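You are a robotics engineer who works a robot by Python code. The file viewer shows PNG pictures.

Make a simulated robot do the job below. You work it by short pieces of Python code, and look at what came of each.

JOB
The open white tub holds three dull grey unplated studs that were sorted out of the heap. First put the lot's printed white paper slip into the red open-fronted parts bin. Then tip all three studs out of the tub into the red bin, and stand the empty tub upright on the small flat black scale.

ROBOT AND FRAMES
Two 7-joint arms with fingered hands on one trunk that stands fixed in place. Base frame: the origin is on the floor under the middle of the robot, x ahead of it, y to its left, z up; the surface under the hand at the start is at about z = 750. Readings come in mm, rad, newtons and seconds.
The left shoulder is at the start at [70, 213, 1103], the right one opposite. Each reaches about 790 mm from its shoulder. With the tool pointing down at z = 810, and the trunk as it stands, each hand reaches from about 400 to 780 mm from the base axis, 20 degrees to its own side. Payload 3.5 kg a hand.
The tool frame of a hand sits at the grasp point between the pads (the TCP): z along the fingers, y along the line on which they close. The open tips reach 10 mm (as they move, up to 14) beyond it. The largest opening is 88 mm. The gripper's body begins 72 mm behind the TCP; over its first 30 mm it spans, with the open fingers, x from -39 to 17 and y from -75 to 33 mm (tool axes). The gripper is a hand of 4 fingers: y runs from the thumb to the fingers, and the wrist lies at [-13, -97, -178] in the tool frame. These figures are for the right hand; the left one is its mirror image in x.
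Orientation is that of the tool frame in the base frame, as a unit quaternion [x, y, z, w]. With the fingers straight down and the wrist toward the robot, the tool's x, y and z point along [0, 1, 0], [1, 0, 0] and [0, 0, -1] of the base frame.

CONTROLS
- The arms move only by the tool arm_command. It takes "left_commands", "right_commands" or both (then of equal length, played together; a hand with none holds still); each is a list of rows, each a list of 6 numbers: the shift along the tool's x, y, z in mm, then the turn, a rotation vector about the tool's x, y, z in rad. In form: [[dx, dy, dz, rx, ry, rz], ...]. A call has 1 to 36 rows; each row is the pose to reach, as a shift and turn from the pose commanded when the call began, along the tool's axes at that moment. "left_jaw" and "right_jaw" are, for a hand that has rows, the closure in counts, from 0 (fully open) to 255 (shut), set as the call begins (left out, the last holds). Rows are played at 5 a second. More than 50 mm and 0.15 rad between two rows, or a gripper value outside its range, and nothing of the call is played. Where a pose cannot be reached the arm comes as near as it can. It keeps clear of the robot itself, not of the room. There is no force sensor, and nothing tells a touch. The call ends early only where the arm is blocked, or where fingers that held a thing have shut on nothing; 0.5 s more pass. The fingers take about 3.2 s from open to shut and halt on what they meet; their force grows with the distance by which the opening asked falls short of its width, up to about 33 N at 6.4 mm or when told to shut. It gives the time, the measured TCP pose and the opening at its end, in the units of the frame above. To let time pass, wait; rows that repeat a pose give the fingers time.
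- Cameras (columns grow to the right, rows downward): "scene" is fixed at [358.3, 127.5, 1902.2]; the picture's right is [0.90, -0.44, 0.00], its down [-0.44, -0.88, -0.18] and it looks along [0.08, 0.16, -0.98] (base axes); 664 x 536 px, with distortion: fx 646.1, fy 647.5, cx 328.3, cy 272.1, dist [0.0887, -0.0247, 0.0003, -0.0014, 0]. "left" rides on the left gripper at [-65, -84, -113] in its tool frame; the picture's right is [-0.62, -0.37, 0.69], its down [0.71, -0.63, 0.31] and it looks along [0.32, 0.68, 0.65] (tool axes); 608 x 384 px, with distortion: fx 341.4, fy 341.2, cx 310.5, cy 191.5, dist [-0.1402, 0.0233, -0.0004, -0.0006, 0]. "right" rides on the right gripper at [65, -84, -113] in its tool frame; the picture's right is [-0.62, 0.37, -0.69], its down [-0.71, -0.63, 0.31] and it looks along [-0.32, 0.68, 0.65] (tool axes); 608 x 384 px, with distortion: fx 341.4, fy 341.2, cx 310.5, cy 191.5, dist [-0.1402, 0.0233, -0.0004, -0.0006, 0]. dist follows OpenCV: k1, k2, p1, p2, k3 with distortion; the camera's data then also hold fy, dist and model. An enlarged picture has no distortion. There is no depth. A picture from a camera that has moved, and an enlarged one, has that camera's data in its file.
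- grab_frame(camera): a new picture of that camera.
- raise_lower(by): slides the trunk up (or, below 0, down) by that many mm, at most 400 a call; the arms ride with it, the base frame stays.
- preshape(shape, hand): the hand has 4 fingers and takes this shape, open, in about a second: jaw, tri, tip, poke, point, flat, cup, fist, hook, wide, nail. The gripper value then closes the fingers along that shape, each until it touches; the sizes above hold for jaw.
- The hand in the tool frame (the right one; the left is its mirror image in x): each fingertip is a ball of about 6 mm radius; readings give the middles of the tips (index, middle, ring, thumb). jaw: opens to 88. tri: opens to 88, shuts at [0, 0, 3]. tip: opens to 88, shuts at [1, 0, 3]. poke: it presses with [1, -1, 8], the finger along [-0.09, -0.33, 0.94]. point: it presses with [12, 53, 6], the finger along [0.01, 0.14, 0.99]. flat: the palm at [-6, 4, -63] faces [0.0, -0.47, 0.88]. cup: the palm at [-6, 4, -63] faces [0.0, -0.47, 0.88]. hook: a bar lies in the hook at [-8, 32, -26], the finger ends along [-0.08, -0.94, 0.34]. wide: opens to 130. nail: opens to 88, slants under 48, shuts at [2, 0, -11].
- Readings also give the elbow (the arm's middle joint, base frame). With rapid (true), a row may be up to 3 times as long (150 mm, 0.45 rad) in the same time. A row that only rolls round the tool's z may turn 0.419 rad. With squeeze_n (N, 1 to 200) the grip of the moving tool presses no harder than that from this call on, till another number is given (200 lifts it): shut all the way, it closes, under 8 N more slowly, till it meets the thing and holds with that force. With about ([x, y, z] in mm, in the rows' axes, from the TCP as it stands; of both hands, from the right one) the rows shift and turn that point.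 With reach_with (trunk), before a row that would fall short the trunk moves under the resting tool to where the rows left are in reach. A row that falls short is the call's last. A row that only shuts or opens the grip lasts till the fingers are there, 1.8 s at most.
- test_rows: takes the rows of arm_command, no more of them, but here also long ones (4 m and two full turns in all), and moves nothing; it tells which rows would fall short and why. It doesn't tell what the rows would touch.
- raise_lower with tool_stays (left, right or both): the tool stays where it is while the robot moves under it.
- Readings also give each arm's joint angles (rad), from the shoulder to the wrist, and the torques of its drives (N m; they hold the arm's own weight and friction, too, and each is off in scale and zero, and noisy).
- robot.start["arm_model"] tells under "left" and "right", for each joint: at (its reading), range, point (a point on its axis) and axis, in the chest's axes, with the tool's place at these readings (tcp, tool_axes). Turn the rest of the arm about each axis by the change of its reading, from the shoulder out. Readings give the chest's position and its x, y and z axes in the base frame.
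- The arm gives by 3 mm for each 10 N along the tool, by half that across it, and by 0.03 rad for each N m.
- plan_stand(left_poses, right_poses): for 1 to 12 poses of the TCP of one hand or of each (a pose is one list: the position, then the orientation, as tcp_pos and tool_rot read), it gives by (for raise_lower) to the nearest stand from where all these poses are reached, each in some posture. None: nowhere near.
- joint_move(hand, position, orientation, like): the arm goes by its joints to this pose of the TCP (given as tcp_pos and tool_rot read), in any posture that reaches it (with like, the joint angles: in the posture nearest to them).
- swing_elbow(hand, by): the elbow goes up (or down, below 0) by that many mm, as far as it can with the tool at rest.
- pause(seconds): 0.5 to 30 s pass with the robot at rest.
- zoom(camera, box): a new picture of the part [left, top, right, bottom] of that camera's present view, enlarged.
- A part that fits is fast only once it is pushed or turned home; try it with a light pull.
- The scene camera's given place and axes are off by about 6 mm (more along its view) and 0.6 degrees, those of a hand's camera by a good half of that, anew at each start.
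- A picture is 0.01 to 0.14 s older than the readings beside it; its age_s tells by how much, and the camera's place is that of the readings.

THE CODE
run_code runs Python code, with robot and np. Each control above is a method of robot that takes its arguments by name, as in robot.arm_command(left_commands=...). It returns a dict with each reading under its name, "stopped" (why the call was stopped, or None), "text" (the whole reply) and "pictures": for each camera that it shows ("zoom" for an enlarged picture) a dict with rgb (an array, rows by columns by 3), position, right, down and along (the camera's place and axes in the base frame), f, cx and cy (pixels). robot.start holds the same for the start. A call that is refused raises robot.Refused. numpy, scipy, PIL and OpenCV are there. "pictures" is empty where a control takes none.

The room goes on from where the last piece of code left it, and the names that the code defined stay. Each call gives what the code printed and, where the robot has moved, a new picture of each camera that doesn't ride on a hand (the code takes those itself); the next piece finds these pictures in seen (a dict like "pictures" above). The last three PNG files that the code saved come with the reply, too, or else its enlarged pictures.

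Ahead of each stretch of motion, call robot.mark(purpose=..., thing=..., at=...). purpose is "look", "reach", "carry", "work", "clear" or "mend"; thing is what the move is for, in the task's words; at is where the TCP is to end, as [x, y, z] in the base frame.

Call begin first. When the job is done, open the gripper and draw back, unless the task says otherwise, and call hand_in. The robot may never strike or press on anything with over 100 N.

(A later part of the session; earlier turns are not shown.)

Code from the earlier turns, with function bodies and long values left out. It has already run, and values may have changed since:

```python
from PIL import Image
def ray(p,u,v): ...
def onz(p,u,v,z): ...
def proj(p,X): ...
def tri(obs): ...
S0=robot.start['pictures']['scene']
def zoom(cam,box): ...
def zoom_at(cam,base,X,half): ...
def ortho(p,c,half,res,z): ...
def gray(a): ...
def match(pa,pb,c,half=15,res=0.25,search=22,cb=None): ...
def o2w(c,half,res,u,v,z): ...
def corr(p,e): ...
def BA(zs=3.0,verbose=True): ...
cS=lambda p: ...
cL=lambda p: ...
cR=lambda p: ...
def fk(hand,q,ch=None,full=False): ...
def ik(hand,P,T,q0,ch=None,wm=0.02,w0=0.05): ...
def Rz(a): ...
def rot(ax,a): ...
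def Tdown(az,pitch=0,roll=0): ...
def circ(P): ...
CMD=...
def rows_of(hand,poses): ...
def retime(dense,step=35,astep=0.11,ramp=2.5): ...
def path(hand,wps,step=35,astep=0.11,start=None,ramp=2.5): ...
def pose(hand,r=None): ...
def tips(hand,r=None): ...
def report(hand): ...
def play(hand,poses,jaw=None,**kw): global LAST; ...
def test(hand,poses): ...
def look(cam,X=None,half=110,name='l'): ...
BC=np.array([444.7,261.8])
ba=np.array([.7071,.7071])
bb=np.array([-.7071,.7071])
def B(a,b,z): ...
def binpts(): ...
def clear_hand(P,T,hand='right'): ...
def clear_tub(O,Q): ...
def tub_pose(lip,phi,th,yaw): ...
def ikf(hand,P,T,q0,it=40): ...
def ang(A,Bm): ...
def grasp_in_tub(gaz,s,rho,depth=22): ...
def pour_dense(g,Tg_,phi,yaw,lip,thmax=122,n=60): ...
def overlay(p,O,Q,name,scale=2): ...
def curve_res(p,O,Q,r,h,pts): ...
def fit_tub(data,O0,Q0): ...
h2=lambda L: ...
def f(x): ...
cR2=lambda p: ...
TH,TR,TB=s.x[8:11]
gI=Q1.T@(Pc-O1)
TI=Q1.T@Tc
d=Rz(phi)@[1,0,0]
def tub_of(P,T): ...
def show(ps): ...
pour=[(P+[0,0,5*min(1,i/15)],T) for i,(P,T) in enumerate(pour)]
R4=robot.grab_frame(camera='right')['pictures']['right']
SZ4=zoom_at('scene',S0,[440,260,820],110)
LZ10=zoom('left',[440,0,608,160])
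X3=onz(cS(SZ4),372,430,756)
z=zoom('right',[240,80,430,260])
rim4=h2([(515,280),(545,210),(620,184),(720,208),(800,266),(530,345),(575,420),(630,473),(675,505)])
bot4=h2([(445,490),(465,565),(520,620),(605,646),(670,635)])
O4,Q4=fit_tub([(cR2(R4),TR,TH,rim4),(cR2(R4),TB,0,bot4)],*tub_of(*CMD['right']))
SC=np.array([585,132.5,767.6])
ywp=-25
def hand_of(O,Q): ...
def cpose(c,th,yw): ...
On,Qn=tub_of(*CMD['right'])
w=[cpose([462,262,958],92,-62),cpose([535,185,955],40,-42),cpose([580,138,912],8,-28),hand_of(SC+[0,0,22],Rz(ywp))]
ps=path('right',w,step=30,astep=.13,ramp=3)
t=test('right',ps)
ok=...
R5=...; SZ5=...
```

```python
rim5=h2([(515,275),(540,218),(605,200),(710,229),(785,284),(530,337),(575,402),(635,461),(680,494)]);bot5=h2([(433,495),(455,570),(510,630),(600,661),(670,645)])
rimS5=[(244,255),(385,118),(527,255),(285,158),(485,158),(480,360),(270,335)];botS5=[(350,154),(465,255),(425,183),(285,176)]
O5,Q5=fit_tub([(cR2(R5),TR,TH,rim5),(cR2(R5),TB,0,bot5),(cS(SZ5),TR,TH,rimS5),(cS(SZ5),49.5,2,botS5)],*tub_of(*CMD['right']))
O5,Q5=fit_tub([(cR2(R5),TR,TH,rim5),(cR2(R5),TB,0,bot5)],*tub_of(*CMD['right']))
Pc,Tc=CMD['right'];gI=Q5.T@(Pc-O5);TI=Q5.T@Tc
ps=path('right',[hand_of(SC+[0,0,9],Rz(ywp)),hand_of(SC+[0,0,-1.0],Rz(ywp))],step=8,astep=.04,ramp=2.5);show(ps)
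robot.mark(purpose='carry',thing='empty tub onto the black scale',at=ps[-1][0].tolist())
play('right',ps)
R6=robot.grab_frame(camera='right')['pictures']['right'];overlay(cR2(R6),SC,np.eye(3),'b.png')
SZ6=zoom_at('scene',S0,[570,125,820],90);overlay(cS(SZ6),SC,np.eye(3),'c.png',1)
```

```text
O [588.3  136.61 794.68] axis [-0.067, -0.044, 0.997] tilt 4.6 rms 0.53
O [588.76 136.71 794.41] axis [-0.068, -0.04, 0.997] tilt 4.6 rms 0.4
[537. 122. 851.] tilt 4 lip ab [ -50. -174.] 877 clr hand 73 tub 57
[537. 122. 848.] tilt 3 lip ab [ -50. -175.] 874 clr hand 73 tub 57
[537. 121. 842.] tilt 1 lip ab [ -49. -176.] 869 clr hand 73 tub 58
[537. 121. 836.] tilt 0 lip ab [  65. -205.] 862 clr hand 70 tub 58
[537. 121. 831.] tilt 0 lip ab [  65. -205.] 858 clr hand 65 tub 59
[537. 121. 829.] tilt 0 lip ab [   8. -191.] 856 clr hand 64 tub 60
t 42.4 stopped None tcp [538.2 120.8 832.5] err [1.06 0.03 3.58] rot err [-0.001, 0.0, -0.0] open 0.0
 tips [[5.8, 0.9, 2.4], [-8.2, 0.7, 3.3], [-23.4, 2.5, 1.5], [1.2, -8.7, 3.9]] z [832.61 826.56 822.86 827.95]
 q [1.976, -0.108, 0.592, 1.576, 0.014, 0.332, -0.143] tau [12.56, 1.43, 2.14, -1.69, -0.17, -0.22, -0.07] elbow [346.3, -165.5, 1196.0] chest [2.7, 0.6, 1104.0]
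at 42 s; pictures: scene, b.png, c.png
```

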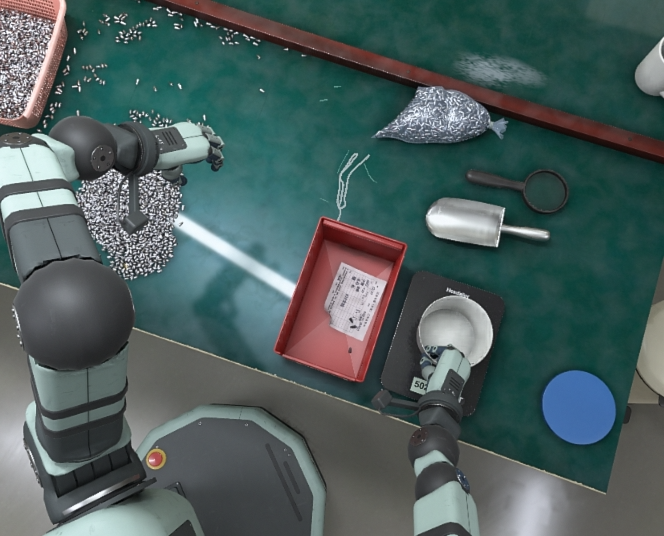

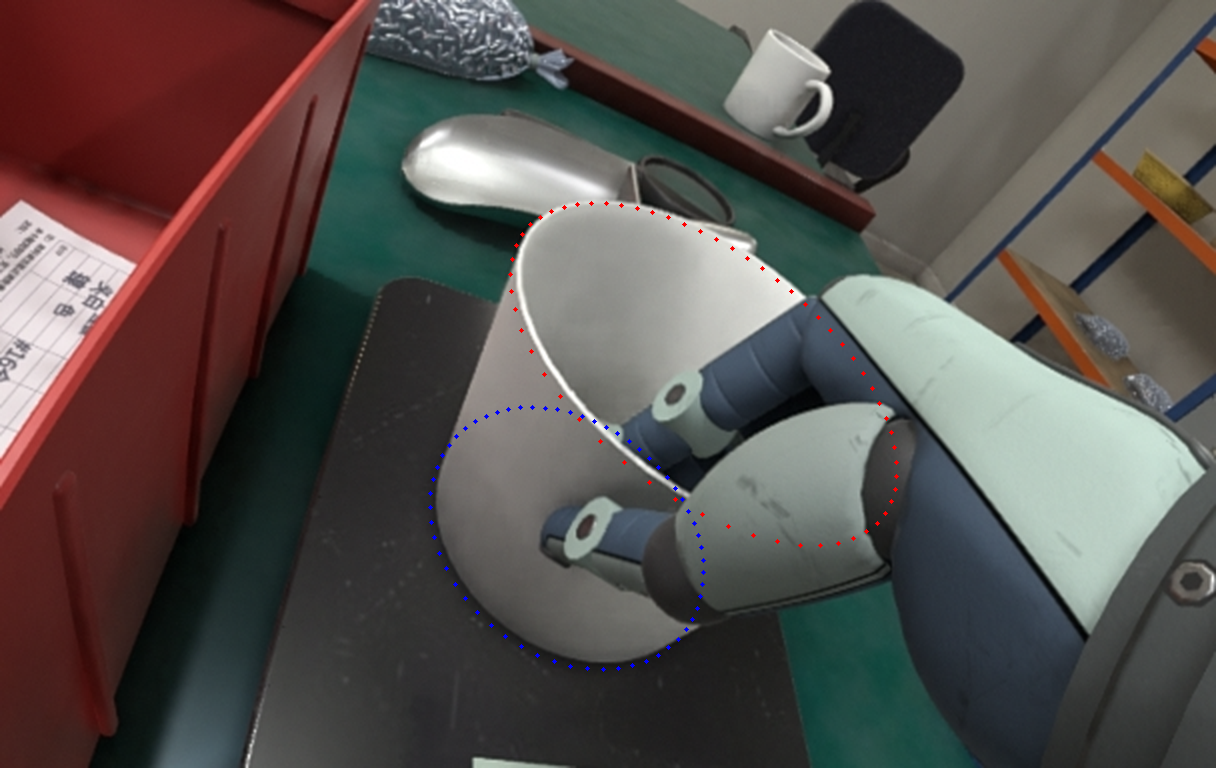

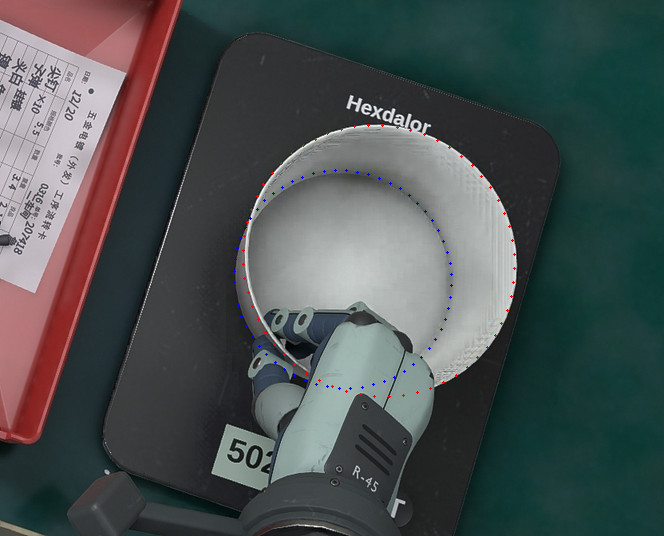

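```python
Pc,Tc=CMD['right'];end=np.array([480,0,1000.])
ps=[(Pc+[0,0,1.5],Tc)]*4+path('right',[(Pc-Tc[:,2]*35+[0,0,25],Tc),(end,Tc)],step=32,ramp=3,start=(Pc+[0,0,1.5],Tc))
t=test('right',ps)
if 'every row is in reach' in t['text']:
    robot.mark(purpose='clear',thing='empty tub on the black scale',at=end.tolist())
    play('right',ps,jaw=0)
    SZ7=zoom('scene',[260,200,520,430]);Image.fromarray(SZ7['rgb']).resize((1328,1072),Image.LANCZOS).save('a.png')
    R7=robot.grab_frame(camera='right')['pictures']['right'];Image.fromarray(R7['rgb']).resize((1216,768),Image.LANCZOS).save('b.png')
    z=zoom_at('scene',S0,B(-30,-25,756),60);Image.fromarray(z['rgb']).save('c.png')
```

```text
every row is in reach
right fingertips at the last pose, as now bent (base frame): [[479.0, 4.0, 1000.0], [485.0, -7.0, 995.0], [491.0, -19.0, 992.0], [472.0, -3.0, 997.0]]
t 45.7 stopped None tcp [ 479.6   -0.9 1000.1] err [-0.4 -0.9  0.1] rot err [-0.0, 0.0, -0.002] open 79.2
 tips [[5.7, 49.4, 2.6], [-9.3, 49.8, 2.9], [-22.5, 50.1, 0.3], [-0.3, -49.7, 0.5]] z [1007.99 1002.22  999.74  991.33]
 q [2.581, 0.319, 0.55, 2.119, 0.042, 0.136, -0.162] tau [11.41, 0.24, 3.41, -3.22, -0.61, 0.26, 0.06] elbow [244.5, -288.0, 1333.1] chest [2.9, 0.1, 1103.9]
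at 49 s; pictures: scene, a.png, b.png, c.png
```

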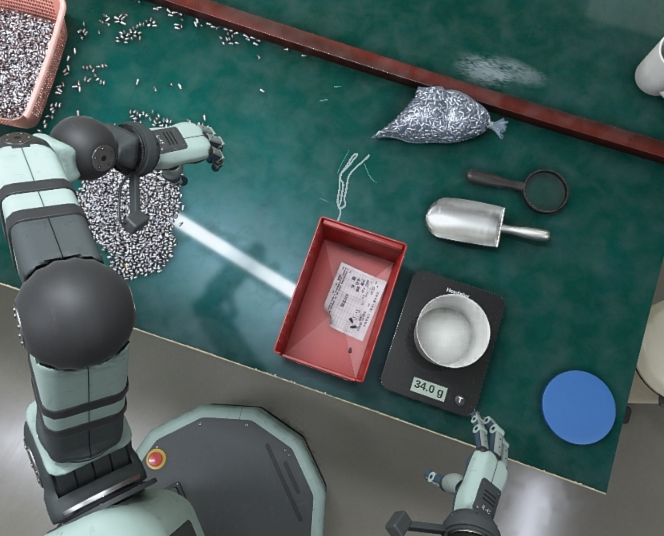

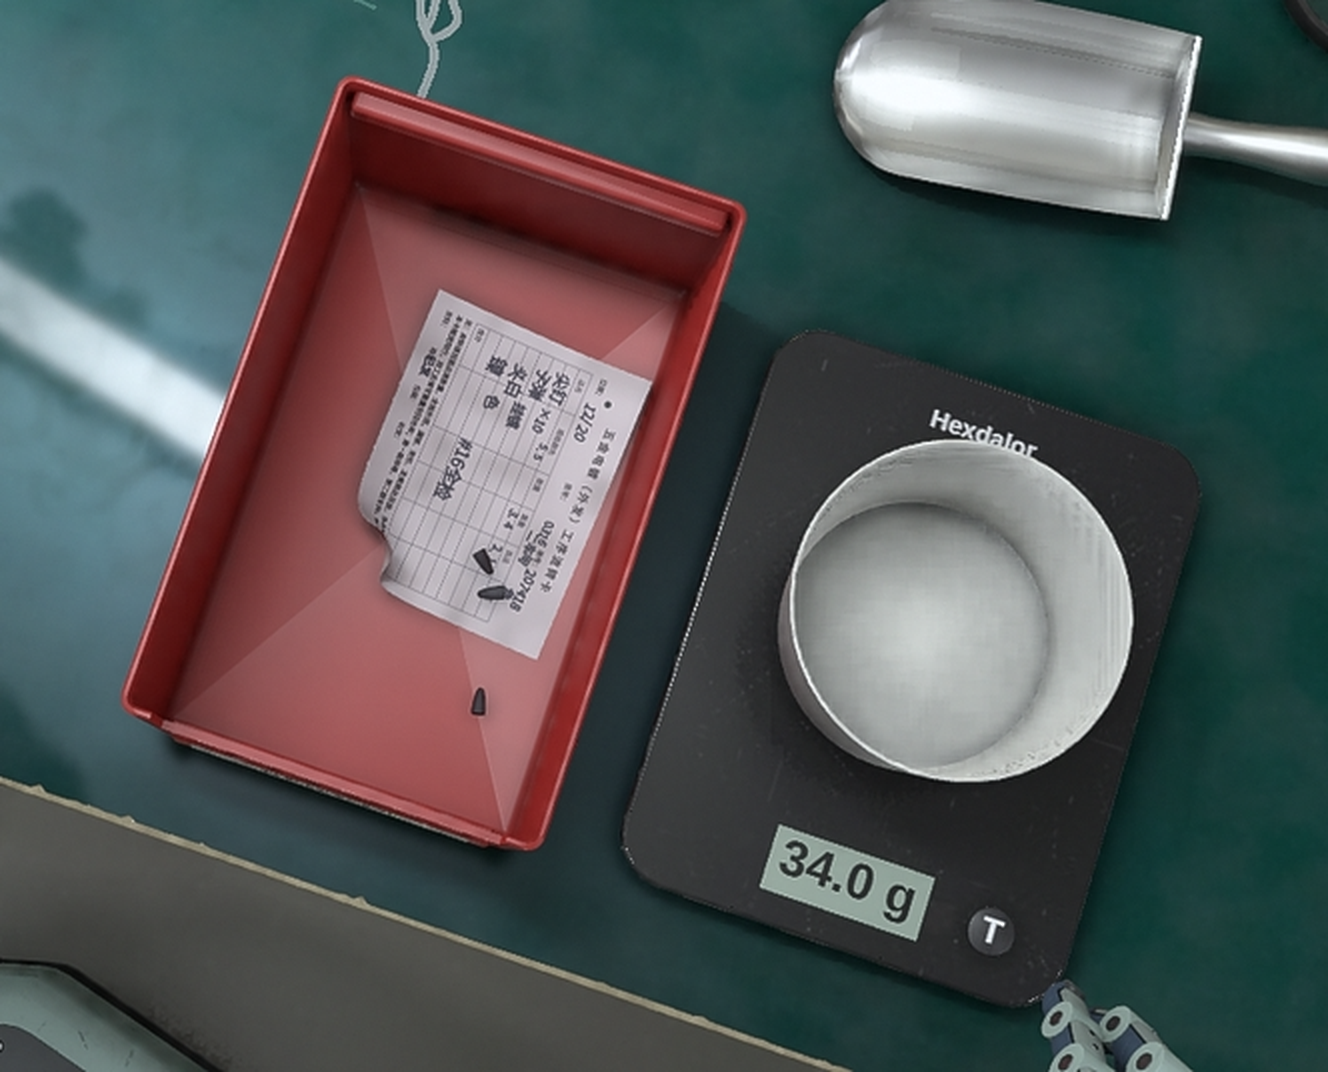

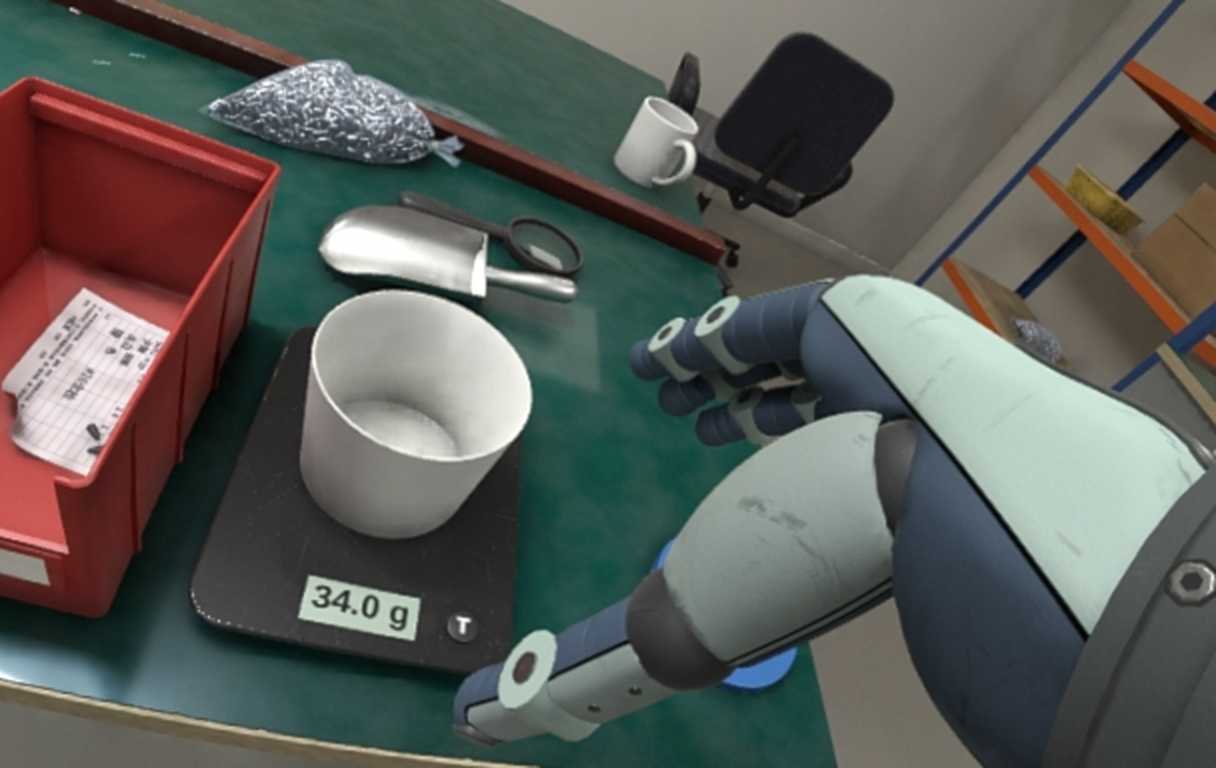

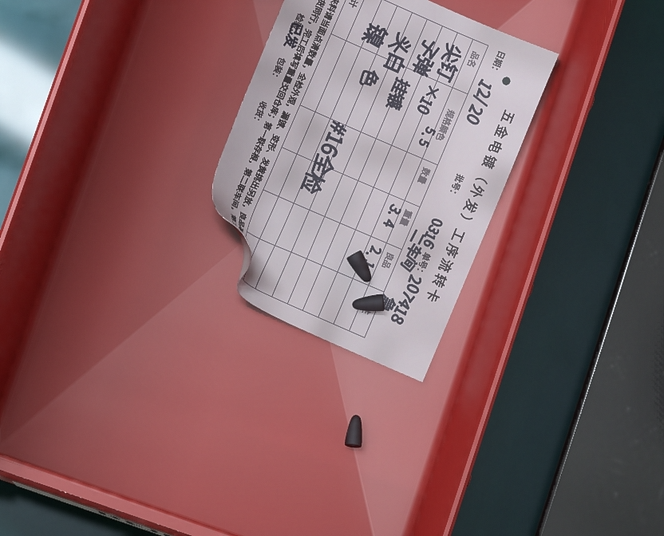

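Request:
hand_in()

```text
Handed in.
```

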